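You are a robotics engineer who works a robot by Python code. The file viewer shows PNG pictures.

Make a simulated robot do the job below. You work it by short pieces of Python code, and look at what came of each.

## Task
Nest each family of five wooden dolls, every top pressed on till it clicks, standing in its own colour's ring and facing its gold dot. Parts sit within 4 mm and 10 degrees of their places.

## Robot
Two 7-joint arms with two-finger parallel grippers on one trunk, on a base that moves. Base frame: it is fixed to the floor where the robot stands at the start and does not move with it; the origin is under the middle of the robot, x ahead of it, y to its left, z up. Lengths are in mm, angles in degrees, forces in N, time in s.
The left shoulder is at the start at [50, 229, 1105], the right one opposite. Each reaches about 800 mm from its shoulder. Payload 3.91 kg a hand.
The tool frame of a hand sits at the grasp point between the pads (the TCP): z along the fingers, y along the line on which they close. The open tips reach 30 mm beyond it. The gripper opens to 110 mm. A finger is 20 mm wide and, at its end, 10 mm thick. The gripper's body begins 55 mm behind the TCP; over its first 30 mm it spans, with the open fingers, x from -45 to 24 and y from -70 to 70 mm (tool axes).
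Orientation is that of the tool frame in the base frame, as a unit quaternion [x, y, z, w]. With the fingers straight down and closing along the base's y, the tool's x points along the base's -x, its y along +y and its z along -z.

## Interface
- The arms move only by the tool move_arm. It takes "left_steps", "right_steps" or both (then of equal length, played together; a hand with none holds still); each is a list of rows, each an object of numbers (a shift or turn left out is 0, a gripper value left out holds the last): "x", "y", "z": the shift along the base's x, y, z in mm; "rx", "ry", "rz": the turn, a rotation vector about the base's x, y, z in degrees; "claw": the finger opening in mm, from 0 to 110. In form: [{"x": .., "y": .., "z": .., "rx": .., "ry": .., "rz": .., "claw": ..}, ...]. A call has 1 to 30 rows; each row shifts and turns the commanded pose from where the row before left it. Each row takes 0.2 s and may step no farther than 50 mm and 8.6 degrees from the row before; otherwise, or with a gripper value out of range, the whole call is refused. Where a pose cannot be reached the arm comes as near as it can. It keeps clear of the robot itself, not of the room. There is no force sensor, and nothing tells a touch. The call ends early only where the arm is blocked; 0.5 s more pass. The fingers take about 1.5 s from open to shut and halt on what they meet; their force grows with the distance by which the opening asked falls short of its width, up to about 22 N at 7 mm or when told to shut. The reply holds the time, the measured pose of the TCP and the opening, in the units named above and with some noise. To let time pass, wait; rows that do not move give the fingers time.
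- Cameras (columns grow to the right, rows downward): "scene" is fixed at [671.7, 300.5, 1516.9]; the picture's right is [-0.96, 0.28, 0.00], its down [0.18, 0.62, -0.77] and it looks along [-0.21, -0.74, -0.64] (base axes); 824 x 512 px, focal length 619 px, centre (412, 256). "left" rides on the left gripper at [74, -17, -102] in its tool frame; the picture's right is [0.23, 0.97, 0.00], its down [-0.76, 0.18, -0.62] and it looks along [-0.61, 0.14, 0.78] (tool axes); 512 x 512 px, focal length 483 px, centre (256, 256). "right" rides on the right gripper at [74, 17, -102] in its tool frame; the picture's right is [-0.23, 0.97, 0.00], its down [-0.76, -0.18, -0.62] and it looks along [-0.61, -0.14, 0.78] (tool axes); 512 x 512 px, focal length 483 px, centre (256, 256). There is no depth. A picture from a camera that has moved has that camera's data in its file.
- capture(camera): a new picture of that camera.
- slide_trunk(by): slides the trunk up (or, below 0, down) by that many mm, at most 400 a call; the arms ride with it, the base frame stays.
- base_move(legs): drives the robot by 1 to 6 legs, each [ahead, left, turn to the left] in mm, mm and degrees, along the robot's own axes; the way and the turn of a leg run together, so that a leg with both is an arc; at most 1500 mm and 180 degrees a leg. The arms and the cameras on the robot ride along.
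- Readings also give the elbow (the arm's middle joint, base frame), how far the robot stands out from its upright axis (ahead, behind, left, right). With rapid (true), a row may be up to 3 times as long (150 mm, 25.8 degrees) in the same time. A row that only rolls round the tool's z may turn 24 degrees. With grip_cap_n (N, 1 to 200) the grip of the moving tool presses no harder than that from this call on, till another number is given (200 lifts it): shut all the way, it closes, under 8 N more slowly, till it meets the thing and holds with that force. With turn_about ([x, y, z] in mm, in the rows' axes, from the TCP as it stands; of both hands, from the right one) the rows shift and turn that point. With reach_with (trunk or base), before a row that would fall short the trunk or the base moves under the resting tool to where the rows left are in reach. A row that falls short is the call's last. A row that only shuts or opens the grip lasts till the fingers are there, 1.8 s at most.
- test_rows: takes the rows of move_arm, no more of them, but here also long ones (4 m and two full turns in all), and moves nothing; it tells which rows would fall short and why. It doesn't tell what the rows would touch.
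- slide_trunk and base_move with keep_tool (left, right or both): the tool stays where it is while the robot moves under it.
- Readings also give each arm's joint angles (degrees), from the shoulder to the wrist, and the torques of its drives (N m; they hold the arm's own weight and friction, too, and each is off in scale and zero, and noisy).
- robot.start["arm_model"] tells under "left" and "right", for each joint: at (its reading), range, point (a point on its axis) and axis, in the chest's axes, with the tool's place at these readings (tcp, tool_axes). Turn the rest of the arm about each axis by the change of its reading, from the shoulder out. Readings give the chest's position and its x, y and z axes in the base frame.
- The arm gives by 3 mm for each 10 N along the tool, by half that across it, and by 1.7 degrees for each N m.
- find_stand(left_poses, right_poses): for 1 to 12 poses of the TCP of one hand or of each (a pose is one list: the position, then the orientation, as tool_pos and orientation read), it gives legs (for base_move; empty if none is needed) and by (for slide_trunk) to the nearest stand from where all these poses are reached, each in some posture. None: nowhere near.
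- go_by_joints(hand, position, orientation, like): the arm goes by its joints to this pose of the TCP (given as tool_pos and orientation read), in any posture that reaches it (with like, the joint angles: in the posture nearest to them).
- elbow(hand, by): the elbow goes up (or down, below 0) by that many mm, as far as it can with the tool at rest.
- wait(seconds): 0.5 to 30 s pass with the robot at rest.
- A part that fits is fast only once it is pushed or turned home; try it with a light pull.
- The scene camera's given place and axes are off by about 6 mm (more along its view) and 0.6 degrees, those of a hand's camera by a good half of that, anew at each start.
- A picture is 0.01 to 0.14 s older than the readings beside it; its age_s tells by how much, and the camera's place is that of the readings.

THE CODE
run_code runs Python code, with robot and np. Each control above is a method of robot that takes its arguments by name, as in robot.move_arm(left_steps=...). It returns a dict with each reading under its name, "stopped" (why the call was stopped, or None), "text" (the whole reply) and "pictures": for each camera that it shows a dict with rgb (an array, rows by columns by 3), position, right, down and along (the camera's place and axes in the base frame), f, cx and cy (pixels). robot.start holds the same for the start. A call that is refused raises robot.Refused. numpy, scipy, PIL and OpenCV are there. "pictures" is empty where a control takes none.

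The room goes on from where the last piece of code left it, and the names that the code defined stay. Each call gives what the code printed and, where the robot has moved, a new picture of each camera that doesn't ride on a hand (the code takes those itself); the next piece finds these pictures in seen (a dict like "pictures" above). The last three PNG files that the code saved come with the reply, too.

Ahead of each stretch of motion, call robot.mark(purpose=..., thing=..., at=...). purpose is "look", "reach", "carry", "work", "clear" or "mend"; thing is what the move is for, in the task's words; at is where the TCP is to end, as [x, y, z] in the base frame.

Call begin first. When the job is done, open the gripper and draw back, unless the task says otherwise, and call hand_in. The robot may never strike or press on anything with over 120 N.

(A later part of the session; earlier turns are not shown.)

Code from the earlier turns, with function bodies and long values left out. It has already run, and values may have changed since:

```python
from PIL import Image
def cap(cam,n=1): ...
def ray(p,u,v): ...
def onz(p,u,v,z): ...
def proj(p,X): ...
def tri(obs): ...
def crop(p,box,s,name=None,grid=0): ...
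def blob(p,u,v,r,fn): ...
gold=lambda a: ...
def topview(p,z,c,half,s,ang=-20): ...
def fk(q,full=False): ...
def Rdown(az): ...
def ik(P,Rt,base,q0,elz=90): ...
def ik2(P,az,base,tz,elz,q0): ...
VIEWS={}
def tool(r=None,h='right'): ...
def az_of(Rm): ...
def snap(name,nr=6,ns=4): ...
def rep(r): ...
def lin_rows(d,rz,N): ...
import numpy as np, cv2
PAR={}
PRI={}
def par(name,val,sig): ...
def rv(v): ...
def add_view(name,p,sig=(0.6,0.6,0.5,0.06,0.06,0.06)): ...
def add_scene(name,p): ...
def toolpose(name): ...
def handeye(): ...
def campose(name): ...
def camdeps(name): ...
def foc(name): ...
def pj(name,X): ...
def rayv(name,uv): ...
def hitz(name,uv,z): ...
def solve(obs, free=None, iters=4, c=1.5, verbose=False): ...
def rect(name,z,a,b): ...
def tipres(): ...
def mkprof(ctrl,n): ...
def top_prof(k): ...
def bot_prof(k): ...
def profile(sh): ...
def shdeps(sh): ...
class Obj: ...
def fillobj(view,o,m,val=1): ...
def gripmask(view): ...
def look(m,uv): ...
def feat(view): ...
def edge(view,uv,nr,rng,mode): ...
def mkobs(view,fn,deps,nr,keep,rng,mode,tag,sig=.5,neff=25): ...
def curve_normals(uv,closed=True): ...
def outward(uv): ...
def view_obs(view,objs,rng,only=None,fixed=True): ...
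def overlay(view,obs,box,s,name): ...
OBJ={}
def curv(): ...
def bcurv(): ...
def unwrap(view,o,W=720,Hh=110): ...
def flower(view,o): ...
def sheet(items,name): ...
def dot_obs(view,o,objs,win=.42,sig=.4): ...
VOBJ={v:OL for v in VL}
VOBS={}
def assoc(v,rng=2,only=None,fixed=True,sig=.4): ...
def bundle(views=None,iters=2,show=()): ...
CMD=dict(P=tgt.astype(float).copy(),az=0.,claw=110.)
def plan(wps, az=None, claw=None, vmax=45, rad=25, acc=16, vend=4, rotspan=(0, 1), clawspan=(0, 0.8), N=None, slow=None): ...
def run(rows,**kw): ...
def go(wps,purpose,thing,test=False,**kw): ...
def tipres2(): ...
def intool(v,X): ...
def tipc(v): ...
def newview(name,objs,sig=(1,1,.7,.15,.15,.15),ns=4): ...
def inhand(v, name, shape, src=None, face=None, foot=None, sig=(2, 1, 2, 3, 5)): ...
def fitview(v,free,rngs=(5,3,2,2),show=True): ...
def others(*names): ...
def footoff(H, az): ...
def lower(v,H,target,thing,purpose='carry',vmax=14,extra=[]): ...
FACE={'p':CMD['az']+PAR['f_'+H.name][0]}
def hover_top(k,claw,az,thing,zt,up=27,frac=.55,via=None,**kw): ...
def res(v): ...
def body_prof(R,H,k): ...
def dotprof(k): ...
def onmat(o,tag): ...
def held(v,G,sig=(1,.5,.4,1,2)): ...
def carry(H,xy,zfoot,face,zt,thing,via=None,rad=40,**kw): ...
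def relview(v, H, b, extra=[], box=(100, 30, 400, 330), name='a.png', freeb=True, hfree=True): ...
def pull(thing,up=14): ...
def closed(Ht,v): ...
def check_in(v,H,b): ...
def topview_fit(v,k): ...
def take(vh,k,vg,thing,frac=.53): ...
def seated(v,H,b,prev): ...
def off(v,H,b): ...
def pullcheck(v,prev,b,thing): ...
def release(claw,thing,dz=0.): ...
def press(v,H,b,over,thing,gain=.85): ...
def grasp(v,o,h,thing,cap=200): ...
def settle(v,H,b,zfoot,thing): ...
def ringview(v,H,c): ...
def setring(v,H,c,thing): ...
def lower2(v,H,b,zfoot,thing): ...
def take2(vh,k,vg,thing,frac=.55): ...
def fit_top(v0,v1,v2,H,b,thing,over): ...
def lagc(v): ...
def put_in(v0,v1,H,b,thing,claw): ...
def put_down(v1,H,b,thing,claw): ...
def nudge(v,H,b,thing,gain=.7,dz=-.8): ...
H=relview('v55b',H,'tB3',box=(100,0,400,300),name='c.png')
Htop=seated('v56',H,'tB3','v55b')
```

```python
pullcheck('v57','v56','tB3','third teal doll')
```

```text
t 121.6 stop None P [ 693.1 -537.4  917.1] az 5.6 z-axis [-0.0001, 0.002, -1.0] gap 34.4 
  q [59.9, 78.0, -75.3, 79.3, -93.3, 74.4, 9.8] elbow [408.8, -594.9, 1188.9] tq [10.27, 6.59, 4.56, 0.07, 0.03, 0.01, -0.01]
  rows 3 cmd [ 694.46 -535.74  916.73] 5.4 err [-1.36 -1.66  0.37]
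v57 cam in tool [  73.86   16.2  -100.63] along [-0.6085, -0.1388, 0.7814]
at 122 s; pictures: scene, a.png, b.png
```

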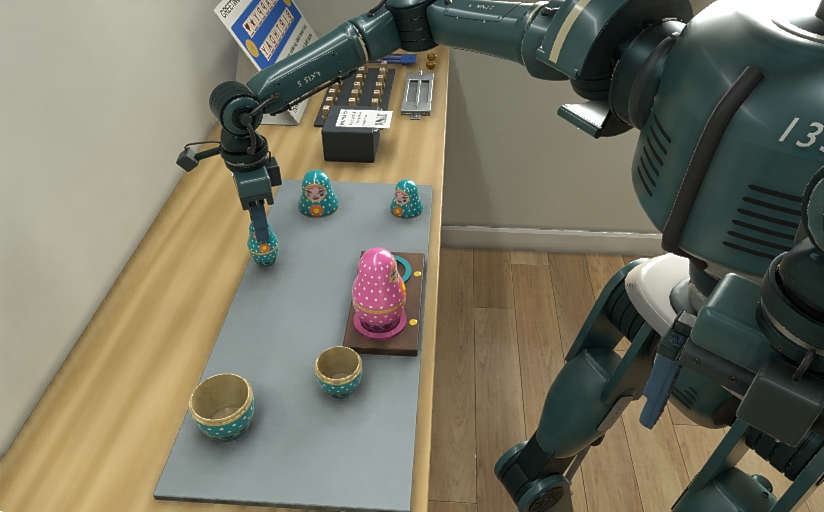

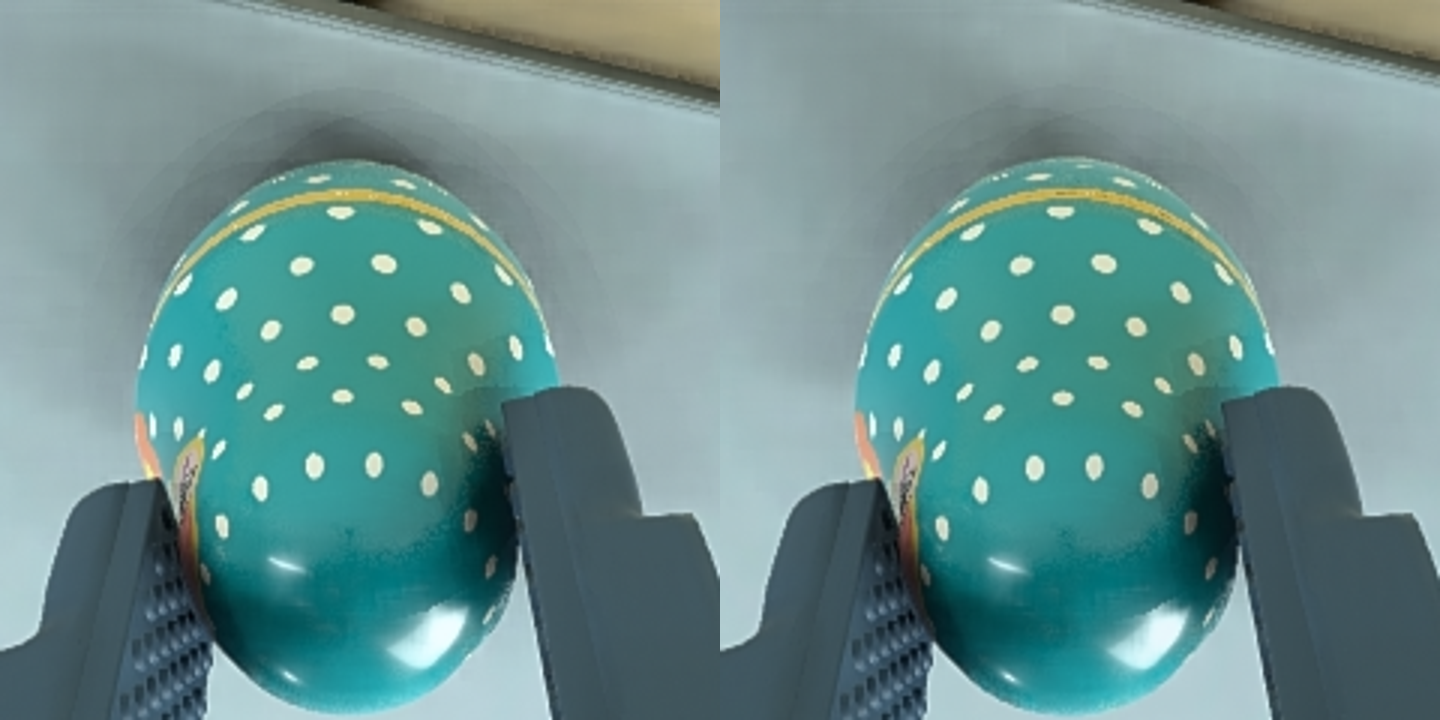

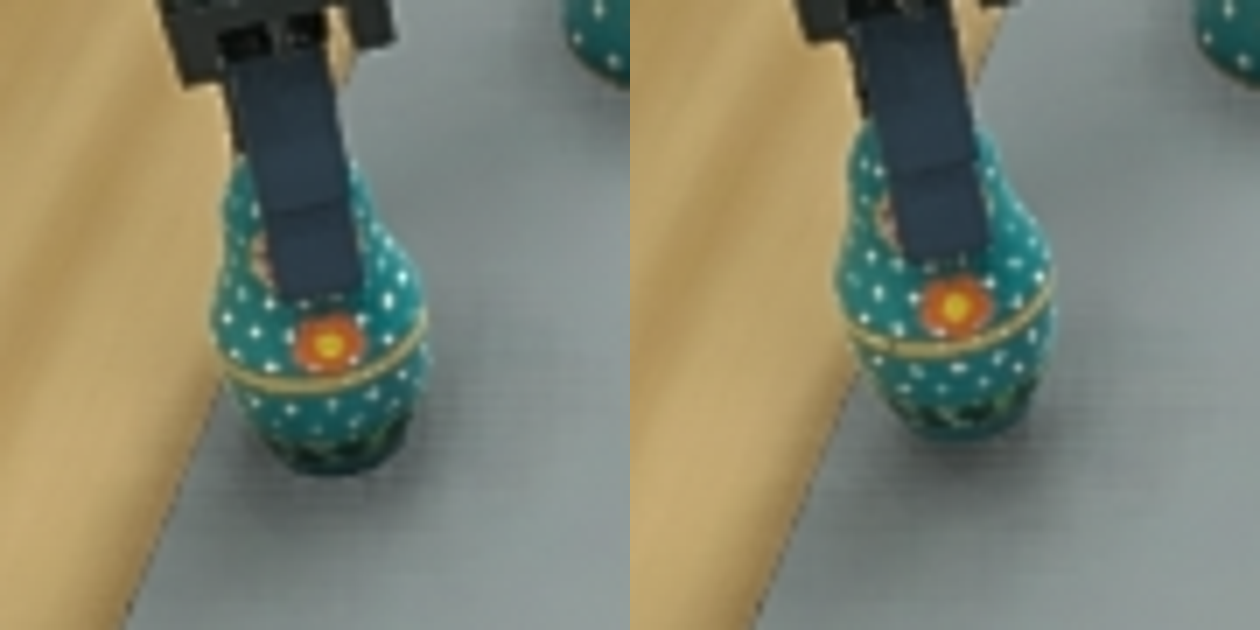

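```python
H=closed(Htop,'v56');del OBJ['tB3']
carry(H,PAR['o_tB2'],60,PAR['f_tT2'][0],76,'third teal doll',rad=28)
H=relview('v58',H,'tB2',box=(0,0,512,300));overlay('v58',VOBS['v58'],(0,0,512,360),3,'a.png')
```

```text
t 124.4 stop None P [ 618.2 -252.1  966.9] az -48.5 z-axis [0.0043, 0.0046, -1.0] gap 34.4 
  q [66.9, 58.0, -75.7, 113.5, -103.3, 89.5, 117.1] elbow [490.1, -528.0, 1161.5] tq [11.98, 2.97, 4.47, 1.65, -0.03, -0.08, 0.02]
  rows 12 cmd [ 619.75 -250.54  965.06] -48.8 err [-1.55 -1.56  1.84]
v58 cam in tool [  74.61   19.08 -100.47] along [-0.6053, -0.1416, 0.7833]
pose_v58 [ 0.07 -0.39 -0.3  -0.05  0.04  0.12] [0.24 0.15 0.22 0.06 0.06 0.07]
o_tT3h44 [ 0.59  0.01 94.15 -0.04  0.13] [0.09 0.1  0.19 0.09 0.1 ]
f_tT3h44 [89.51] [0.14]
o_tB2 [ 620.09 -250.32] [0.16 0.09]
[('tB2:sil', 74, 0.14), ('tB2:rim', 59, 0.1), ('tB2:seam', 22, 0.11), ('tB2:floor', 24, 0.16), ('pD1:sil', 45, 0.49), ('tT3h44:sil', 89, 0.23), ('ringP1', 5, 0.04), ('mat1', 14, 0.18), ('mat2', 15, 0.04), ('board1', 8, 0.29), ('pD1:dots', 4, 0.23), ('tT3h44:dots', 29, 0.09)]
foot-bottom [-1.62 -3.36 60.6 ] tilt [-0.26 -0.03] face 41.0
at 124 s; pictures: scene, a.png
```

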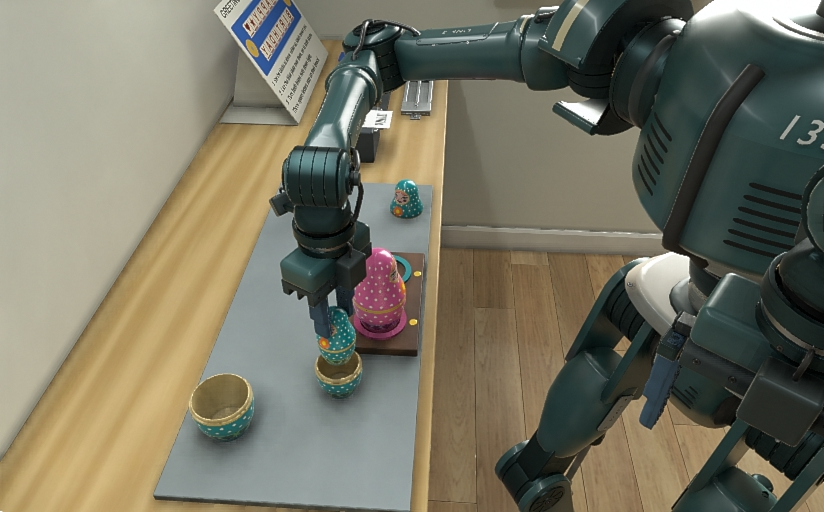

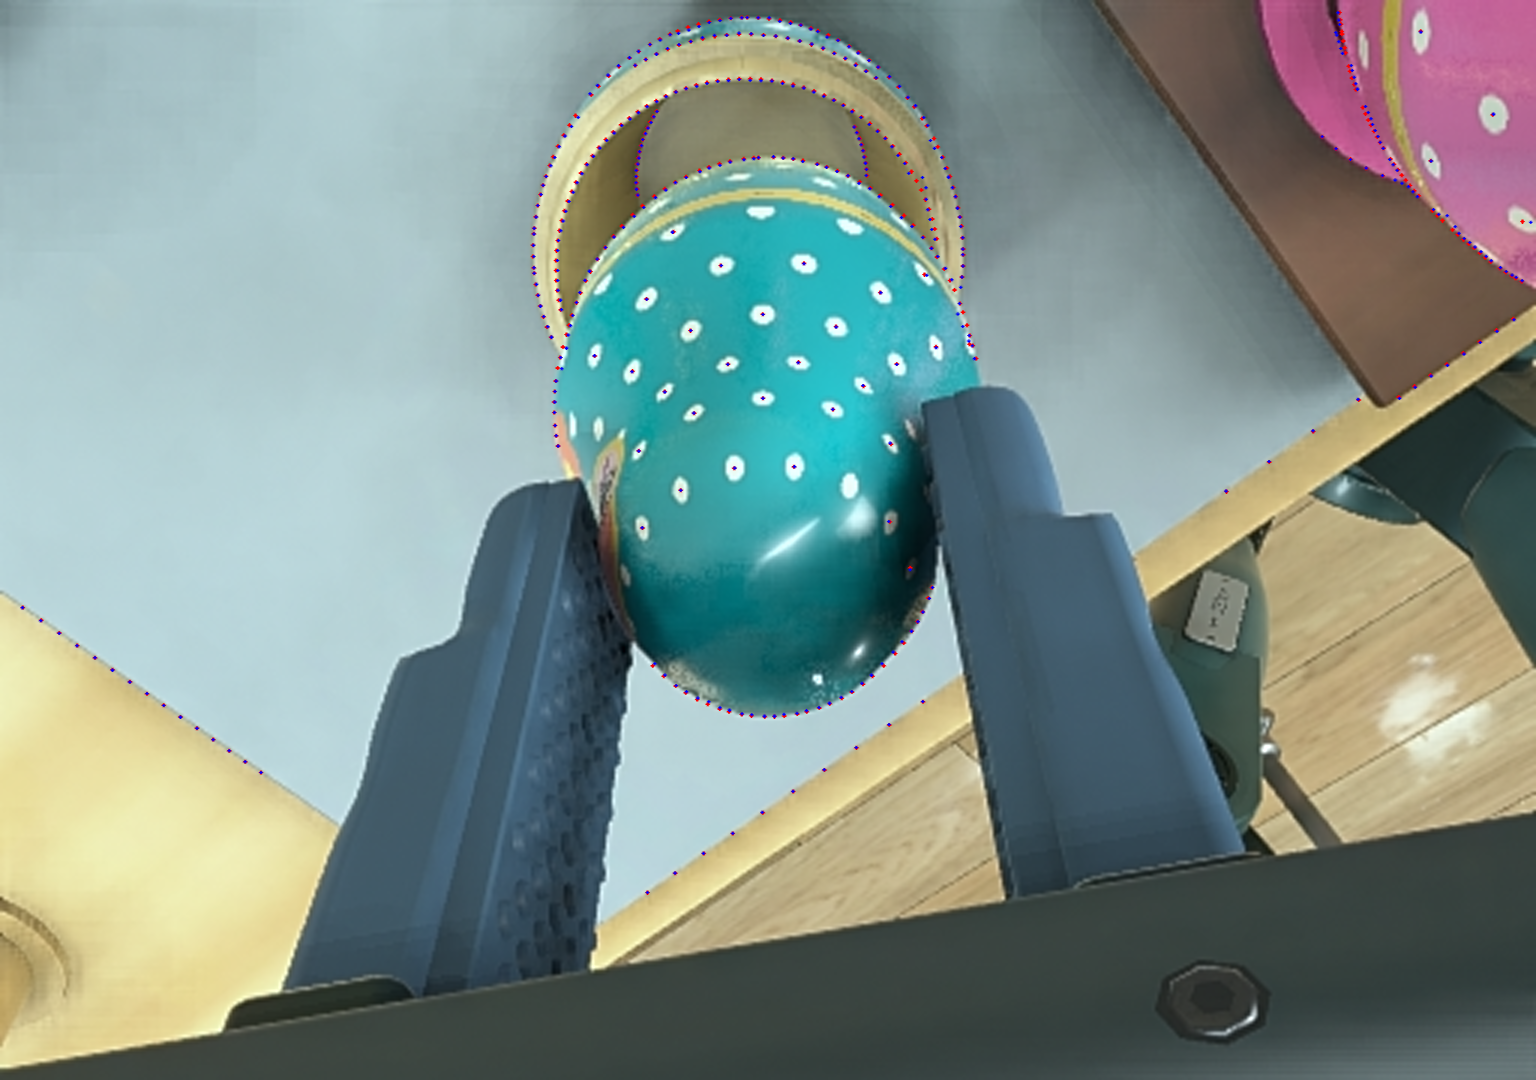

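```python
lower2('v58',H,'tB2',5.0,'third teal doll');check_in('v59',H,'tB2');Image.open('a.png').save('c.png')
put_down('v59',H,'tB2','third teal doll',48)
p=cap('right',4);crop(p,(110,0,410,280),4,'b.png')
A=CMD['P'].copy();B=OBJ['tT2'].pose()[0]+[0,0,PAR['T2'][1]+39]
go([[A[0],A[1],1025],[515,-450,1025],[B[0],B[1],975],B],'reach','top of the second teal doll',az=0,claw=60,rad=45,rotspan=(.2,.85),clawspan=(.25,1),test=True,slow=(12,9))
topview_fit('v60','tT2')
```

```text
shift [  0.42   2.32 -55.39]
t 126.1 stop None P [ 619.7 -249.5  909.4] az -48.5 z-axis [0.0035, 0.0028, -1.0] gap 34.4 
  q [61.3, 55.6, -78.5, 109.1, -109.3, 83.3, 116.0] elbow [487.9, -517.9, 1136.7] tq [11.87, 3.0, 4.19, 2.12, -0.01, -0.16, 0.04]
  rows 6 cmd [ 620.17 -248.22  909.67] -48.8 err [-0.47 -1.28 -0.27]
v59 cam in tool [ 75.85  17.35 -99.56] along [-0.6071, -0.1423, 0.7817]
foot-bottom [ 1.17 -0.89  3.76]
t 126.6 stop None P [ 619.7 -249.5  909.3] az -49.0 z-axis [0.0035, 0.0028, -1.0] gap 48.2 
  q [61.2, 55.6, -78.5, 109.2, -109.4, 83.3, 116.5] elbow [487.9, -517.9, 1136.7] tq [12.08, 2.75, 4.34, 1.72, 0.05, -0.05, -0.02]
  rows 1 cmd [ 620.17 -248.22  909.67] -48.8 err [-0.47 -1.28 -0.37]
t 130.4 stop None P [ 420.8 -633.2  913.9] az -0.1 z-axis [-0.002, 0.002, -1.0] gap 60.4 
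  q [68.8, 125.9, -106.1, 113.3, -91.2, 54.8, 0.5] elbow [174.9, -615.2, 1278.4] tq [-3.53, 4.92, 3.78, 0.07, -0.02, -0.14, 0.04]
  rows 17 cmd [ 419.82 -631.88  913.65] 0.0 err [ 0.98 -1.32  0.25]
v60 cam in tool [  73.43   17.75 -100.68] along [-0.6081, -0.1422, 0.781]
pose_v60 [-0.12 -0.75 -0.33  0.05  0.03  0.02] [0.31 0.22 0.22 0.08 0.09 0.1 ]
o_tT2 [ 419.66 -632.01] [0.19 0.16]
f_tT2 [40.72] [0.17]
[('tT2:sil', 118, 0.28), ('mat1', 10, 0.08), ('mat3', 13, 0.02), ('tT2:dots', 20, 0.1)]
flower (np.float64(40.5), 324, np.float64(0.998))
at 130 s; pictures: scene, c.png, b.png, a.png
```

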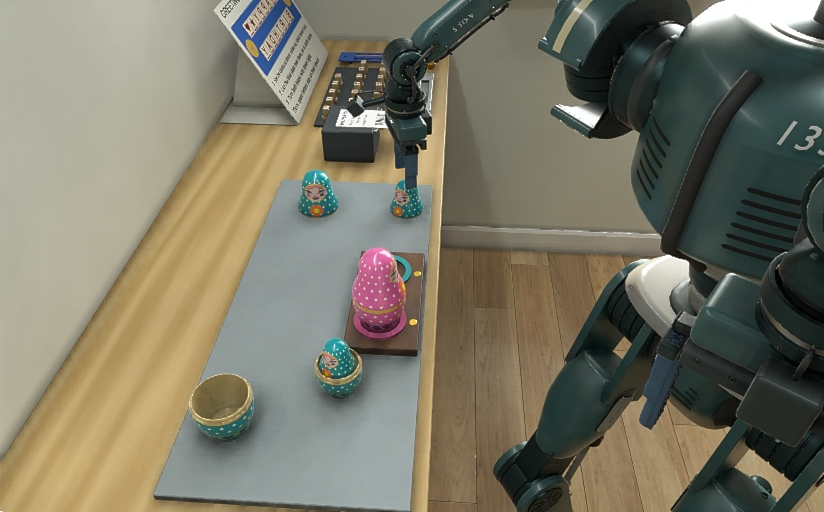

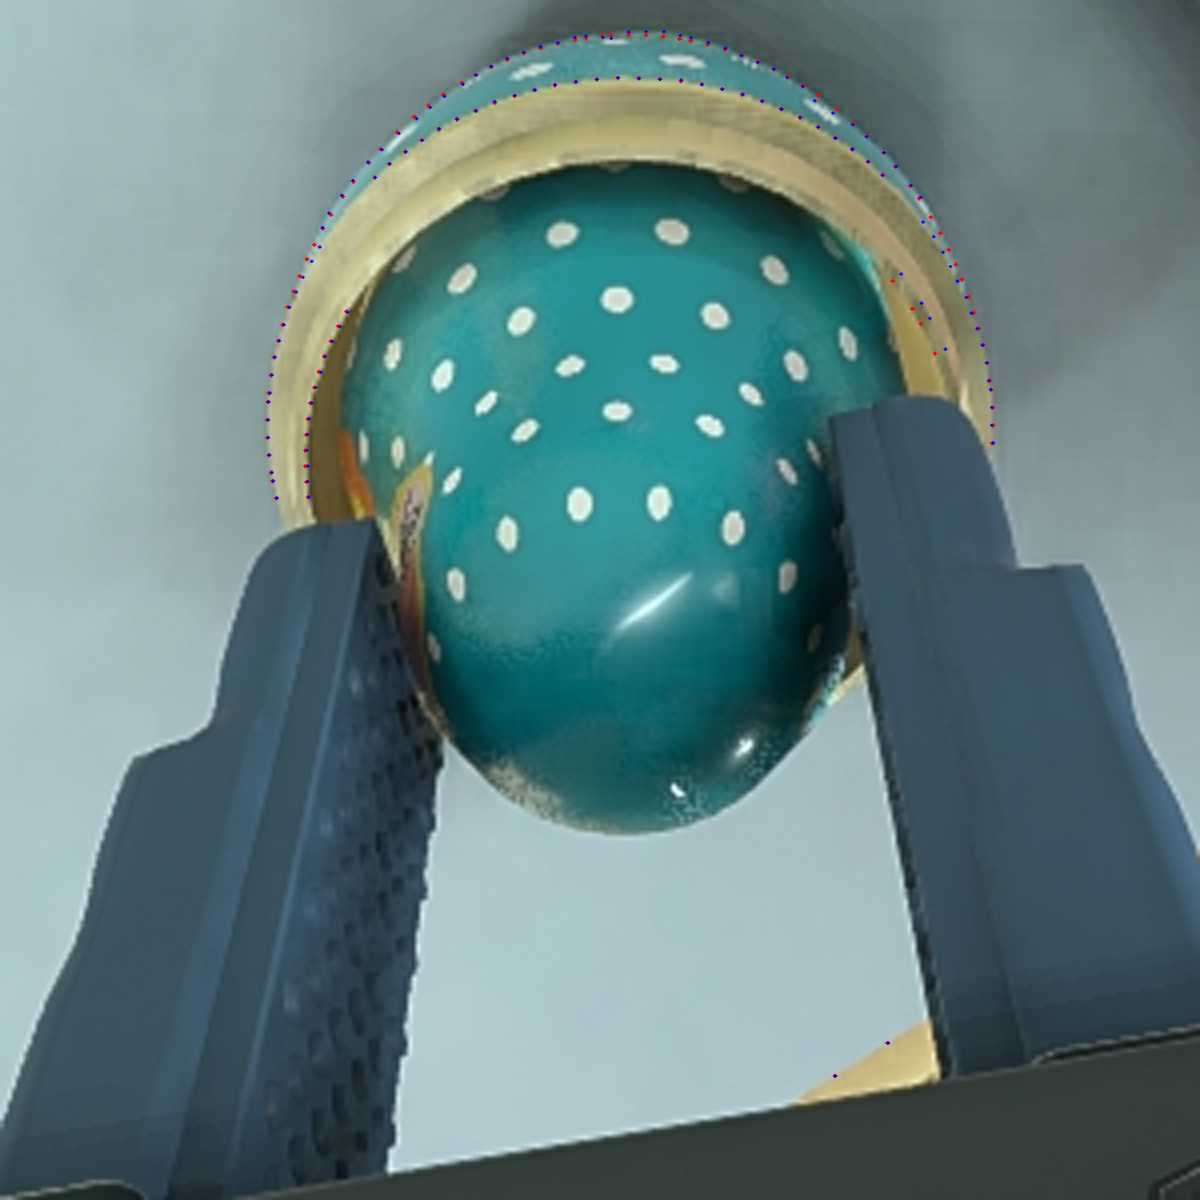

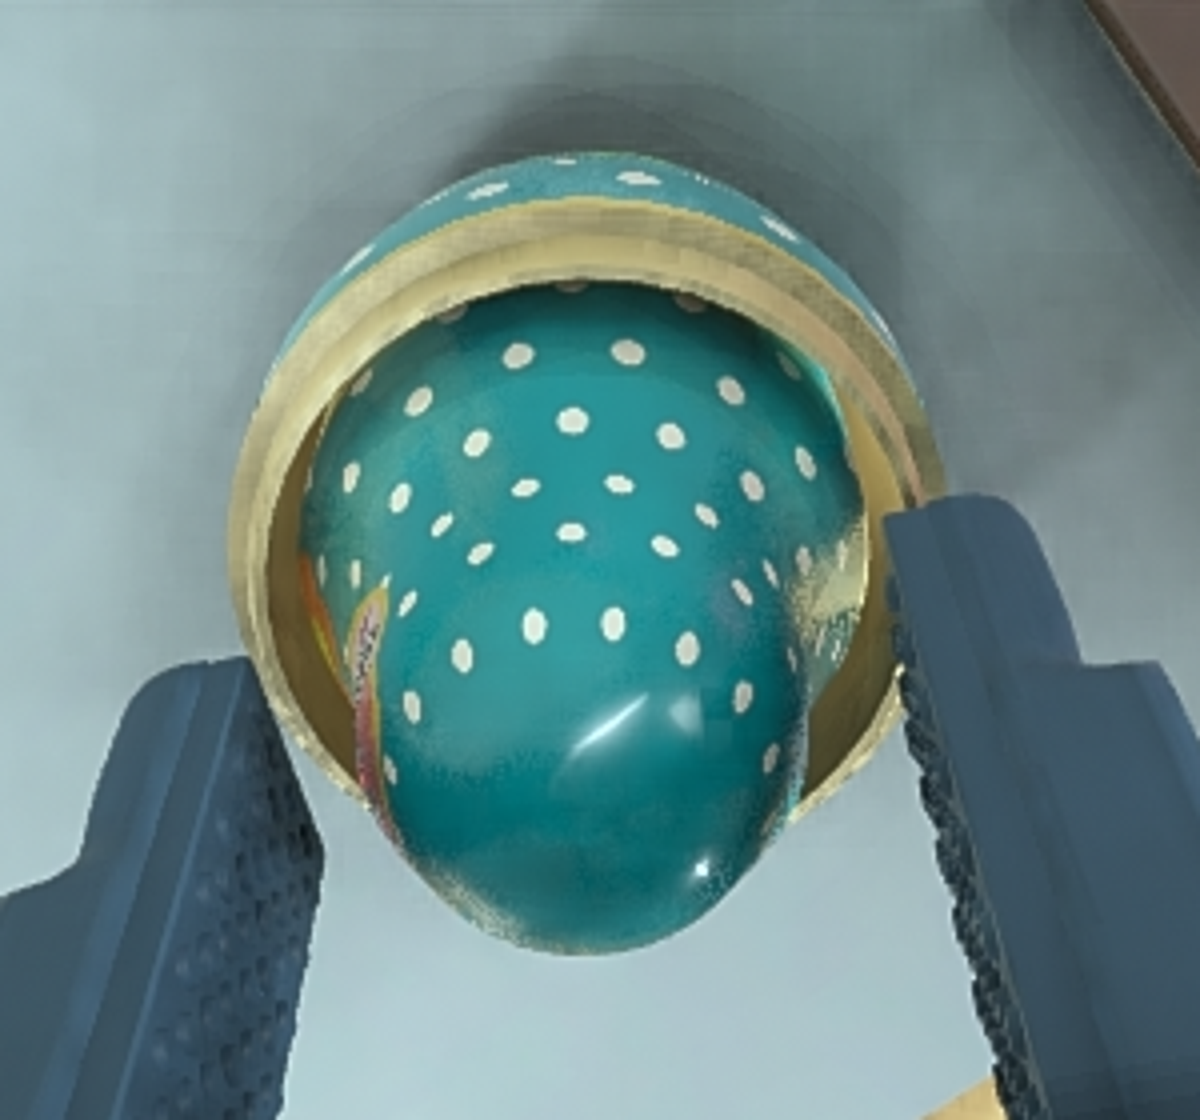

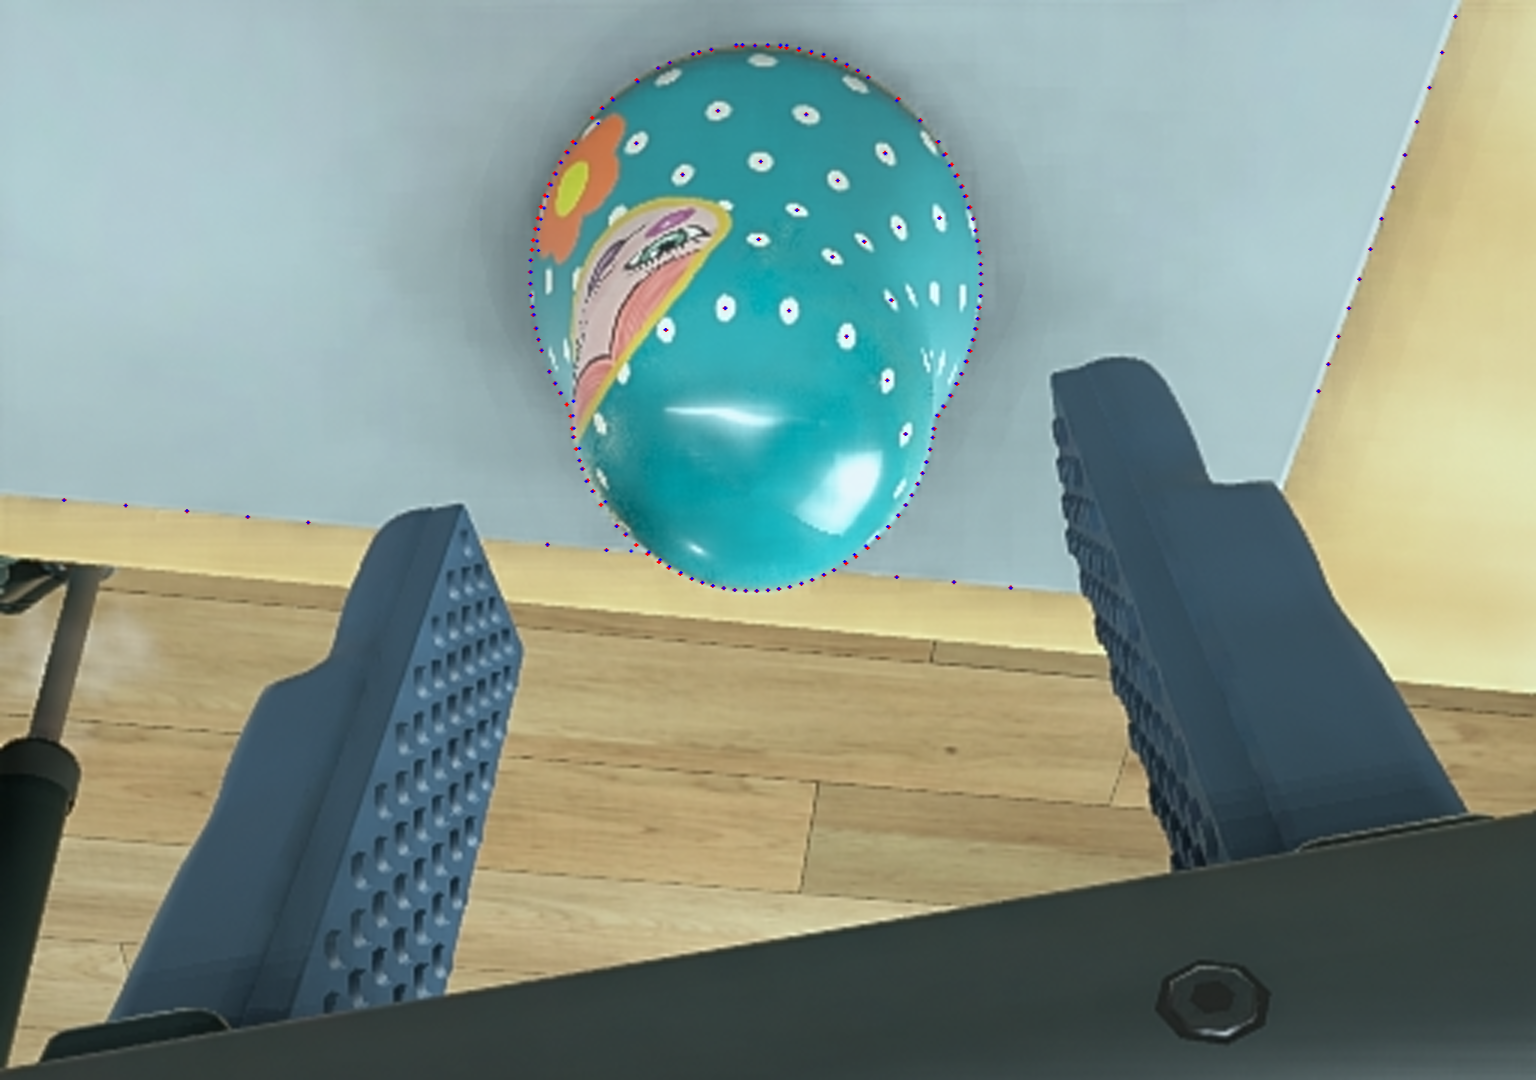

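```python
H=take2('v60','tT2','v61','top of the second teal doll',frac=.55)
carry(H,PAR['o_tB2']+[.4,1.4],57.5,FACE['t'],125,'top of the second teal doll',via=[(638,-412)],rad=38)
H=relview('v62',H,'tB2',box=(100,0,400,300))
```

```text
shift [ -0.26   1.46 -37.17]
t 132.6 stop None P [ 418.  -633.9  874.3] az -0.1 z-axis [0.0, 0.002, -1.0] gap 44.3 
  q [70.7, 121.6, -113.9, 110.2, -94.2, 48.8, 2.4] elbow [193.2, -623.3, 1268.1] tq [-2.63, 4.29, 3.5, 0.0, 0.02, -0.09, 0.0]
  rows 6 cmd [ 419.56 -630.42  876.48] 0.0 err [-1.56 -3.48 -2.18]
v61 cam in tool [  75.83   17.04 -102.13] along [-0.6092, -0.142, 0.7803]
pose_v61 [-0.33 -0.16  1.04  0.14  0.14 -0.06] [0.29 0.18 0.16 0.07 0.08 0.11]
o_tT2g [ 419.99 -633.93] [0.23 0.16]
f_tT2g [40.5] [0.17]
[('tT2g:sil', 85, 0.4), ('mat1', 5, 0.08), ('mat3', 14, 0.03), ('tT2g:dots', 20, 0.16)]
foot in tool [ 1.8   0.22 64.51]
t 136.6 stop None P [ 619.5 -248.7  932.1] az -0.1 z-axis [-0.0, -0.002, -1.0] gap 44.3 
  q [65.8, 56.6, -79.3, 111.4, -105.7, 85.8, 68.6] elbow [492.6, -517.7, 1150.7] tq [12.31, 3.09, 4.36, 1.68, -0.02, -0.11, 0.03]
  rows 18 cmd [ 618.69 -248.7   933.02] 0.1 err [ 0.81 -0.   -0.92]
v62 cam in tool [  72.54   18.06 -101.76] along [-0.6059, -0.1441, 0.7823]
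pose_v62 [-0.92 -1.11 -0.69  0.01  0.23 -0.12] [0.36 0.24 0.37 0.09 0.09 0.09]
o_tT2h46 [ 1.83  0.27 64.6  -0.36  0.28] [0.07 0.06 0.17 0.08 0.1 ]
f_tT2h46 [40.7] [0.12]
o_tB2 [ 618.98 -250.95] [0.24 0.17]
[('tB2:sil', 46, 0.3), ('tB2:seam', 24, 0.17), ('pD1:sil', 20, 0.86), ('tT2h46:sil', 80, 0.52), ('ringP0', 11, 2.0), ('mat1', 12, 0.41), ('pD1:dots', 3, 0.98), ('tT2h46:dots', 23, 0.19)]
foot-bottom [ 0.53  0.47 55.67] tilt [-0.08  0.38] face 40.4
at 137 s; pictures: scene, b.png, a.png
```

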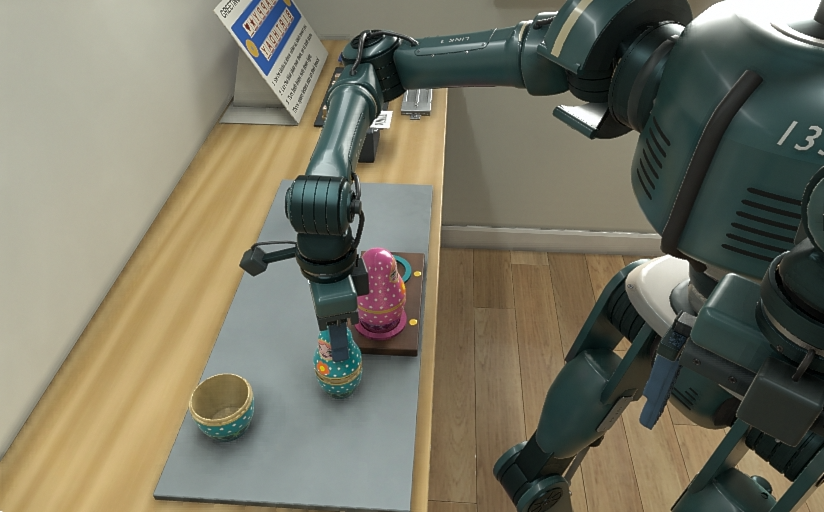

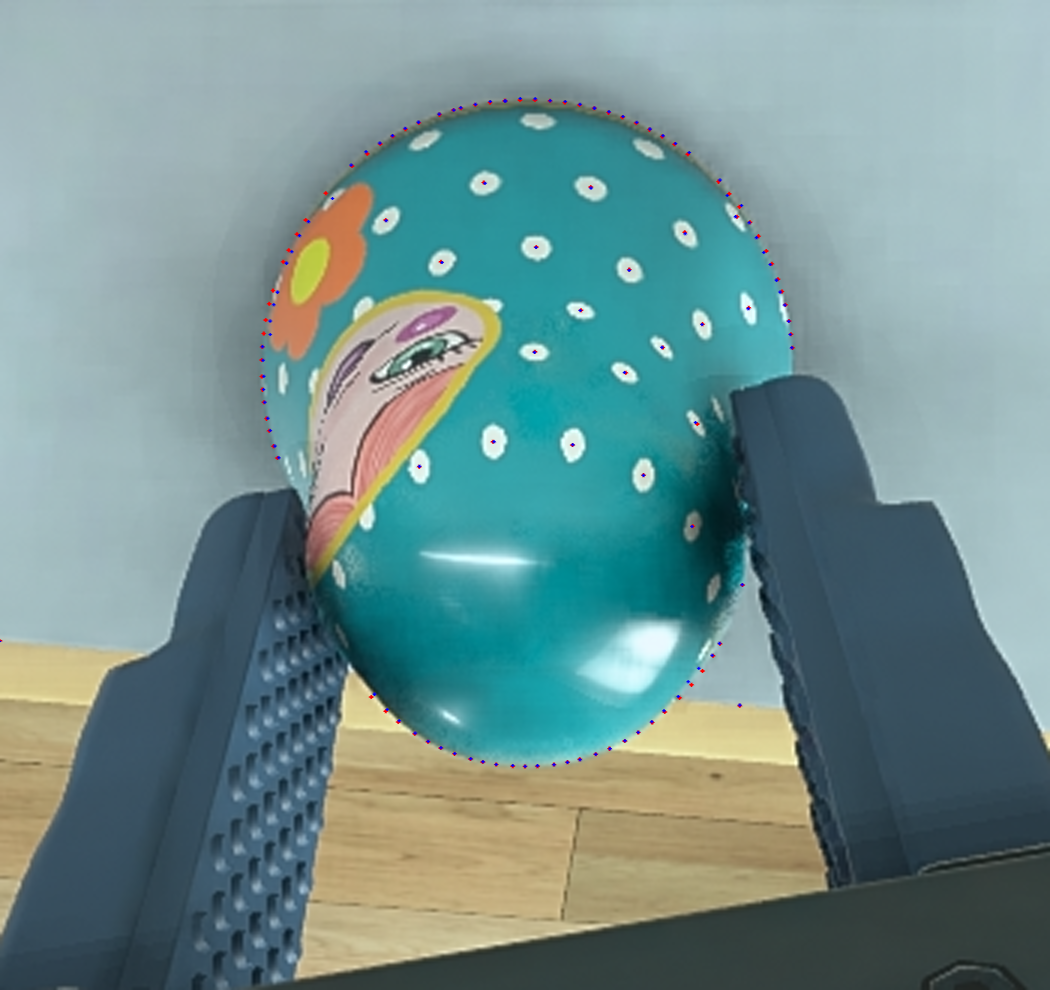

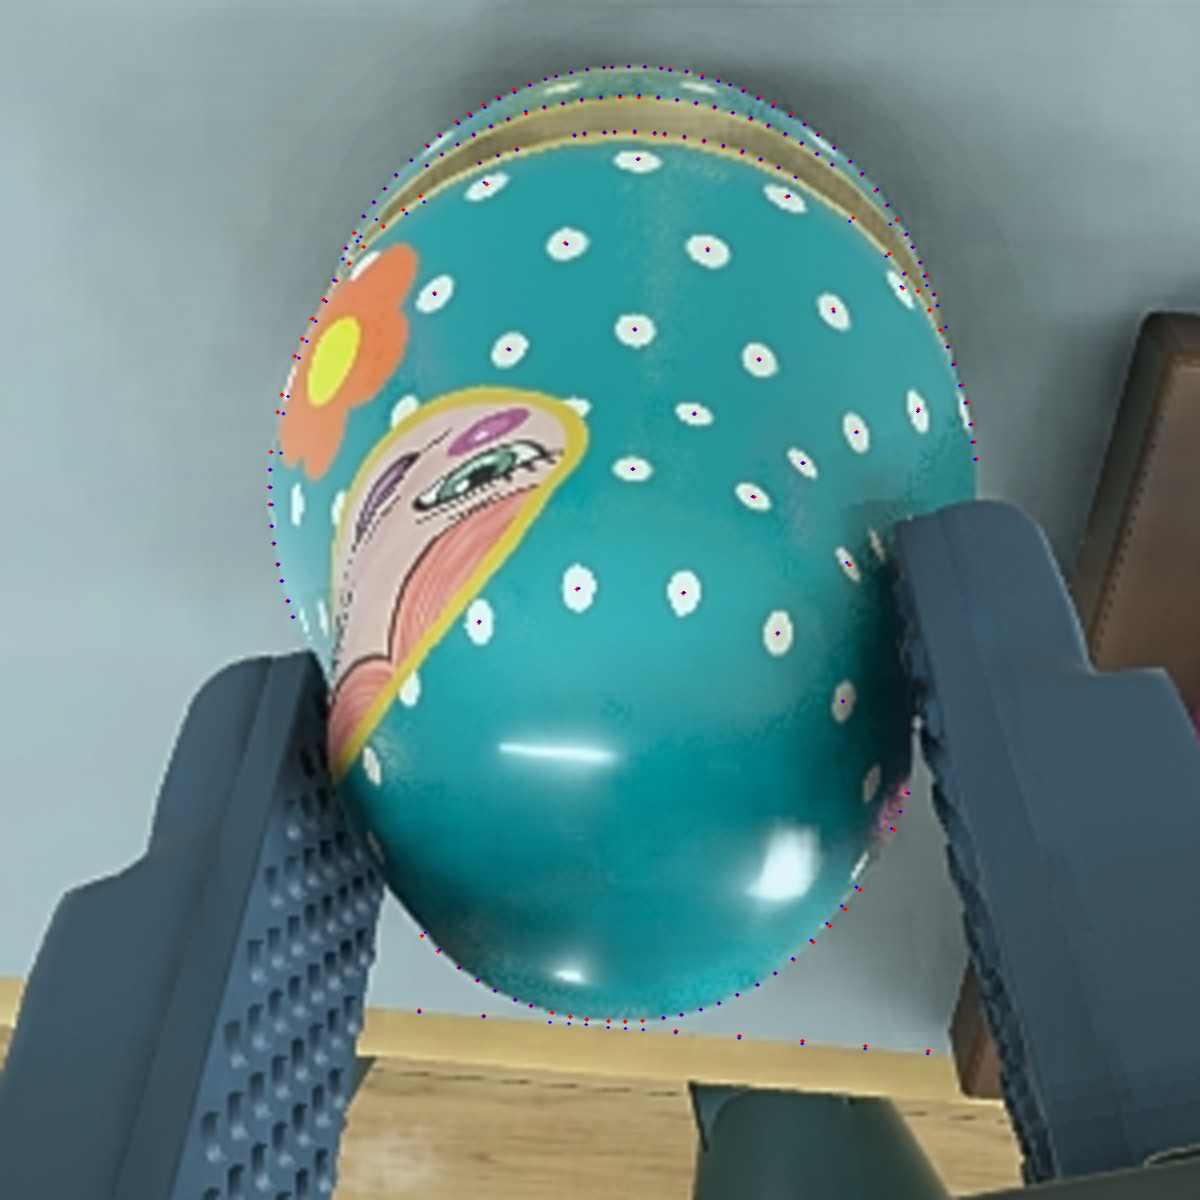

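```python
def scenefit(name,p,o,c,objs):
    add_scene(name,p);VOBJ[name]=objs
    PRI[o.p]=(np.r_[PAR[o.p][:2],PAR['zb'],0,0],np.array([3,3,.3,.2,.2]))
    for rg in(3,2,2):
        ob=assoc(name,rg,only=[o.name],fixed=False);solve(ob,free=[o.p,'f_'+o.name],iters=3,c=2)
    res(name);VOBS.pop(name);print(o.name,'off ring',PAR[o.p][:2]-PAR['ring'+c],'z',PAR[o.p][2]-PAR['zb'],'tilt',PAR[o.p][3:],'face',PAR['f_'+o.name]);return ob
scenefit('s60',VIEWS['v60']['scene'],OBJ['pD1'],'P',[OBJ['pD1']])
PRI['o_tB2']=(np.array([620.1,-250.3]),np.array([.6,.6]));fitview('v62',[H.p,'f_'+H.name,'o_tB2'],rngs=(3,2,2));print(H.pose('v62')[0]-OBJ['tB2'].pose()[0])
if off('v62',H,'tB2')<1.2:
    press('v62',H,'tB2',5.3,'top of the second teal doll',gain=.7);Htop=seated('v63',H,'tB2','v62')
```

```text
[('pD1:sil', 124, 0.44), ('pD1:dots', 35, 0.07)]
pD1 off ring [-0.24 -0.77] z [0.12] tilt [ 0.21 -0.04] face [160.49]
pose_v62 [-1.2  -0.73 -0.88 -0.14  0.23 -0.04] [0.37 0.24 0.36 0.1  0.09 0.09]
o_tT2h46 [ 1.83  0.26 64.6  -0.35  0.28] [0.07 0.06 0.17 0.08 0.11]
f_tT2h46 [40.69] [0.12]
o_tB2 [ 618.75 -250.79] [0.25 0.17]
[('tB2:sil', 45, 0.28), ('tB2:seam', 24, 0.18), ('pD1:sil', 19, 0.73), ('tT2h46:sil', 79, 0.53), ('ringP0', 9, 2.57), ('mat1', 12, 0.46), ('pD1:dots', 3, 0.82), ('tT2h46:dots', 23, 0.19)]
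[ 0.49  0.53 55.48]
shift [ -0.34  -0.37 -14.78]
t 137.9 stop None P [ 619.5 -249.9  921.7] az -0.0 z-axis [0.002, 0.004, -1.0] gap 44.3 
  q [64.6, 56.5, -79.8, 110.7, -107.0, 84.3, 68.4] elbow [486.2, -520.0, 1146.0] tq [9.02, 3.08, 3.14, 1.06, -0.07, -0.2, -0.01]
  rows 6 cmd [ 618.35 -249.07  918.24] 0.1 err [ 1.15 -0.83  3.46]
v63 cam in tool [  71.9    17.99 -101.33] along [-0.6077, -0.1416, 0.7816]
in hand [ 1.33  0.18 64.97 -0.29 -0.24] foot-bottom [-0.11  0.02 44.58] seat 46.00056392372277 tilt [0.06 0.22] face 40.4
at 138 s; pictures: scene, a.png, b.png
```

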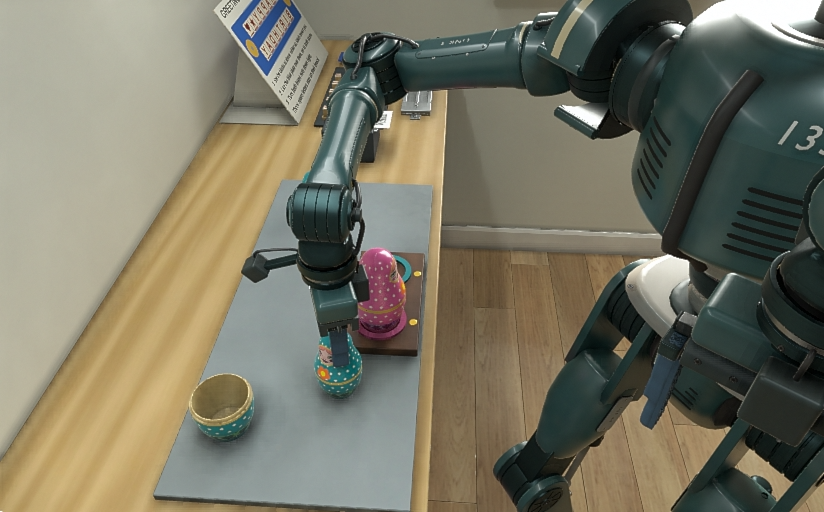

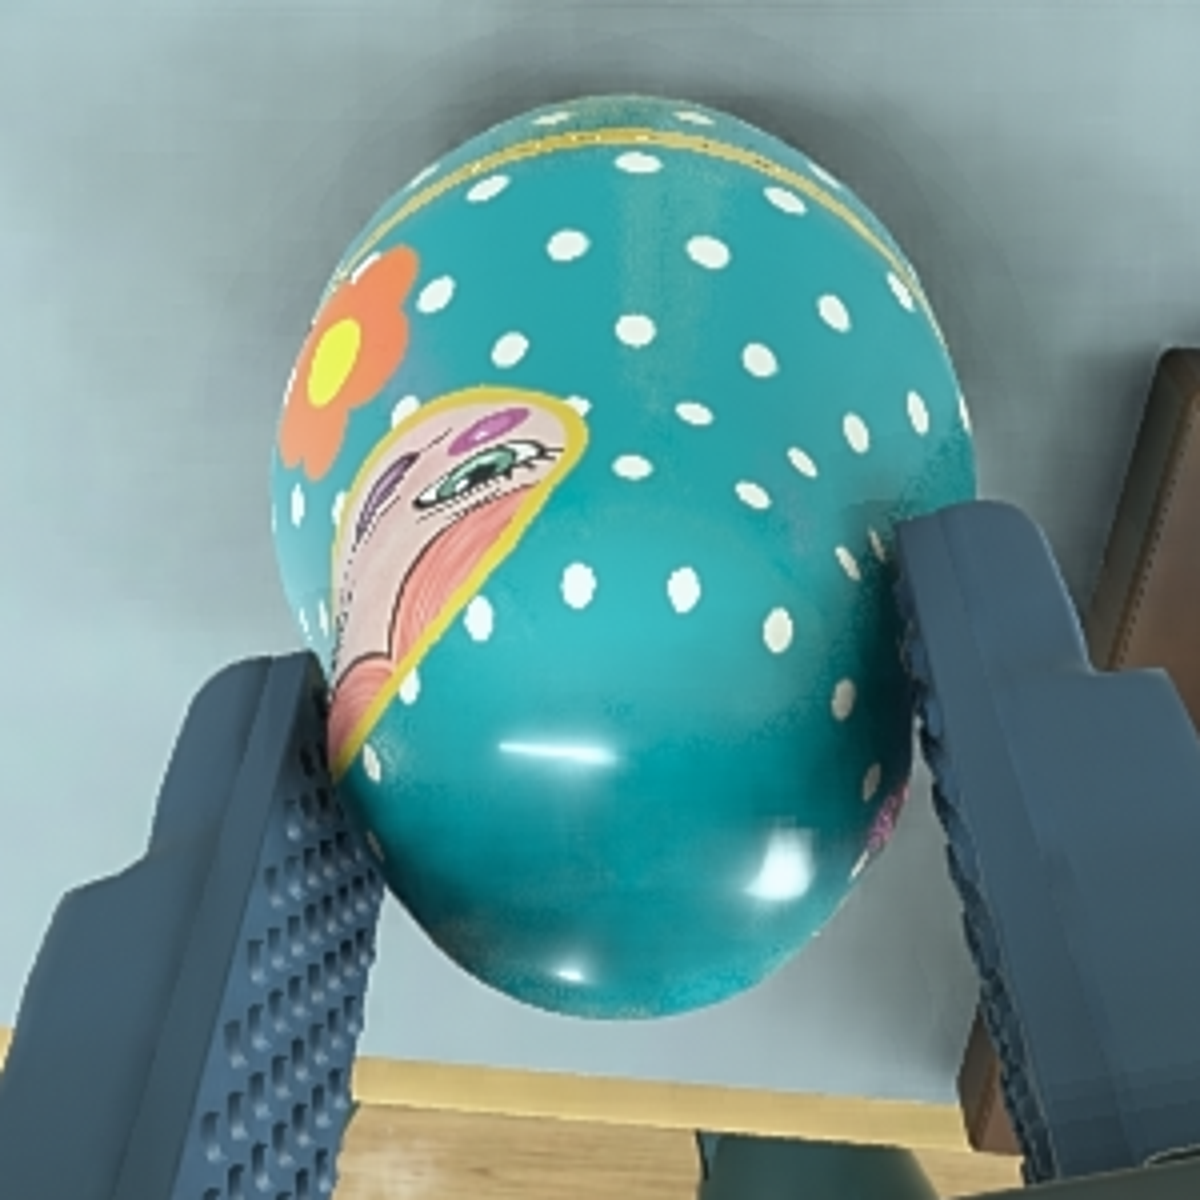

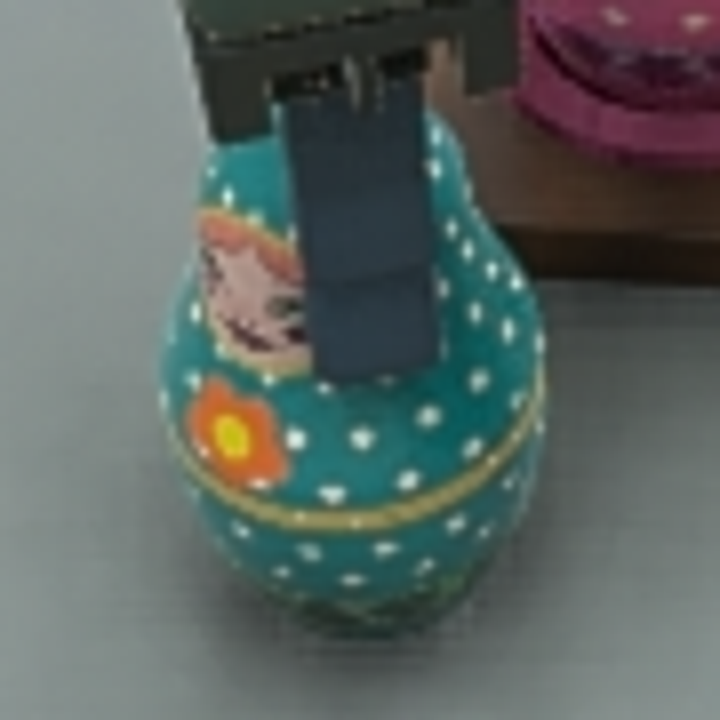

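```python
import inspect
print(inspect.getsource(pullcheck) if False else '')
pullcheck('v64','v63','tB2','second teal doll')
```

```text
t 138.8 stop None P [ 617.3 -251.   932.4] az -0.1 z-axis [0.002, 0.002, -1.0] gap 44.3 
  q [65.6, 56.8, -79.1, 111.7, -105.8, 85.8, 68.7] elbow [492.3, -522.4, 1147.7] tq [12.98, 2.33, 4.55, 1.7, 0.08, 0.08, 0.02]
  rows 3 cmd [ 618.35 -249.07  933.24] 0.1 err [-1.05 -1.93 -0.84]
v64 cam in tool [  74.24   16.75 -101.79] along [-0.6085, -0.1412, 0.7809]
at 139 s; pictures: scene, a.png, b.png
```

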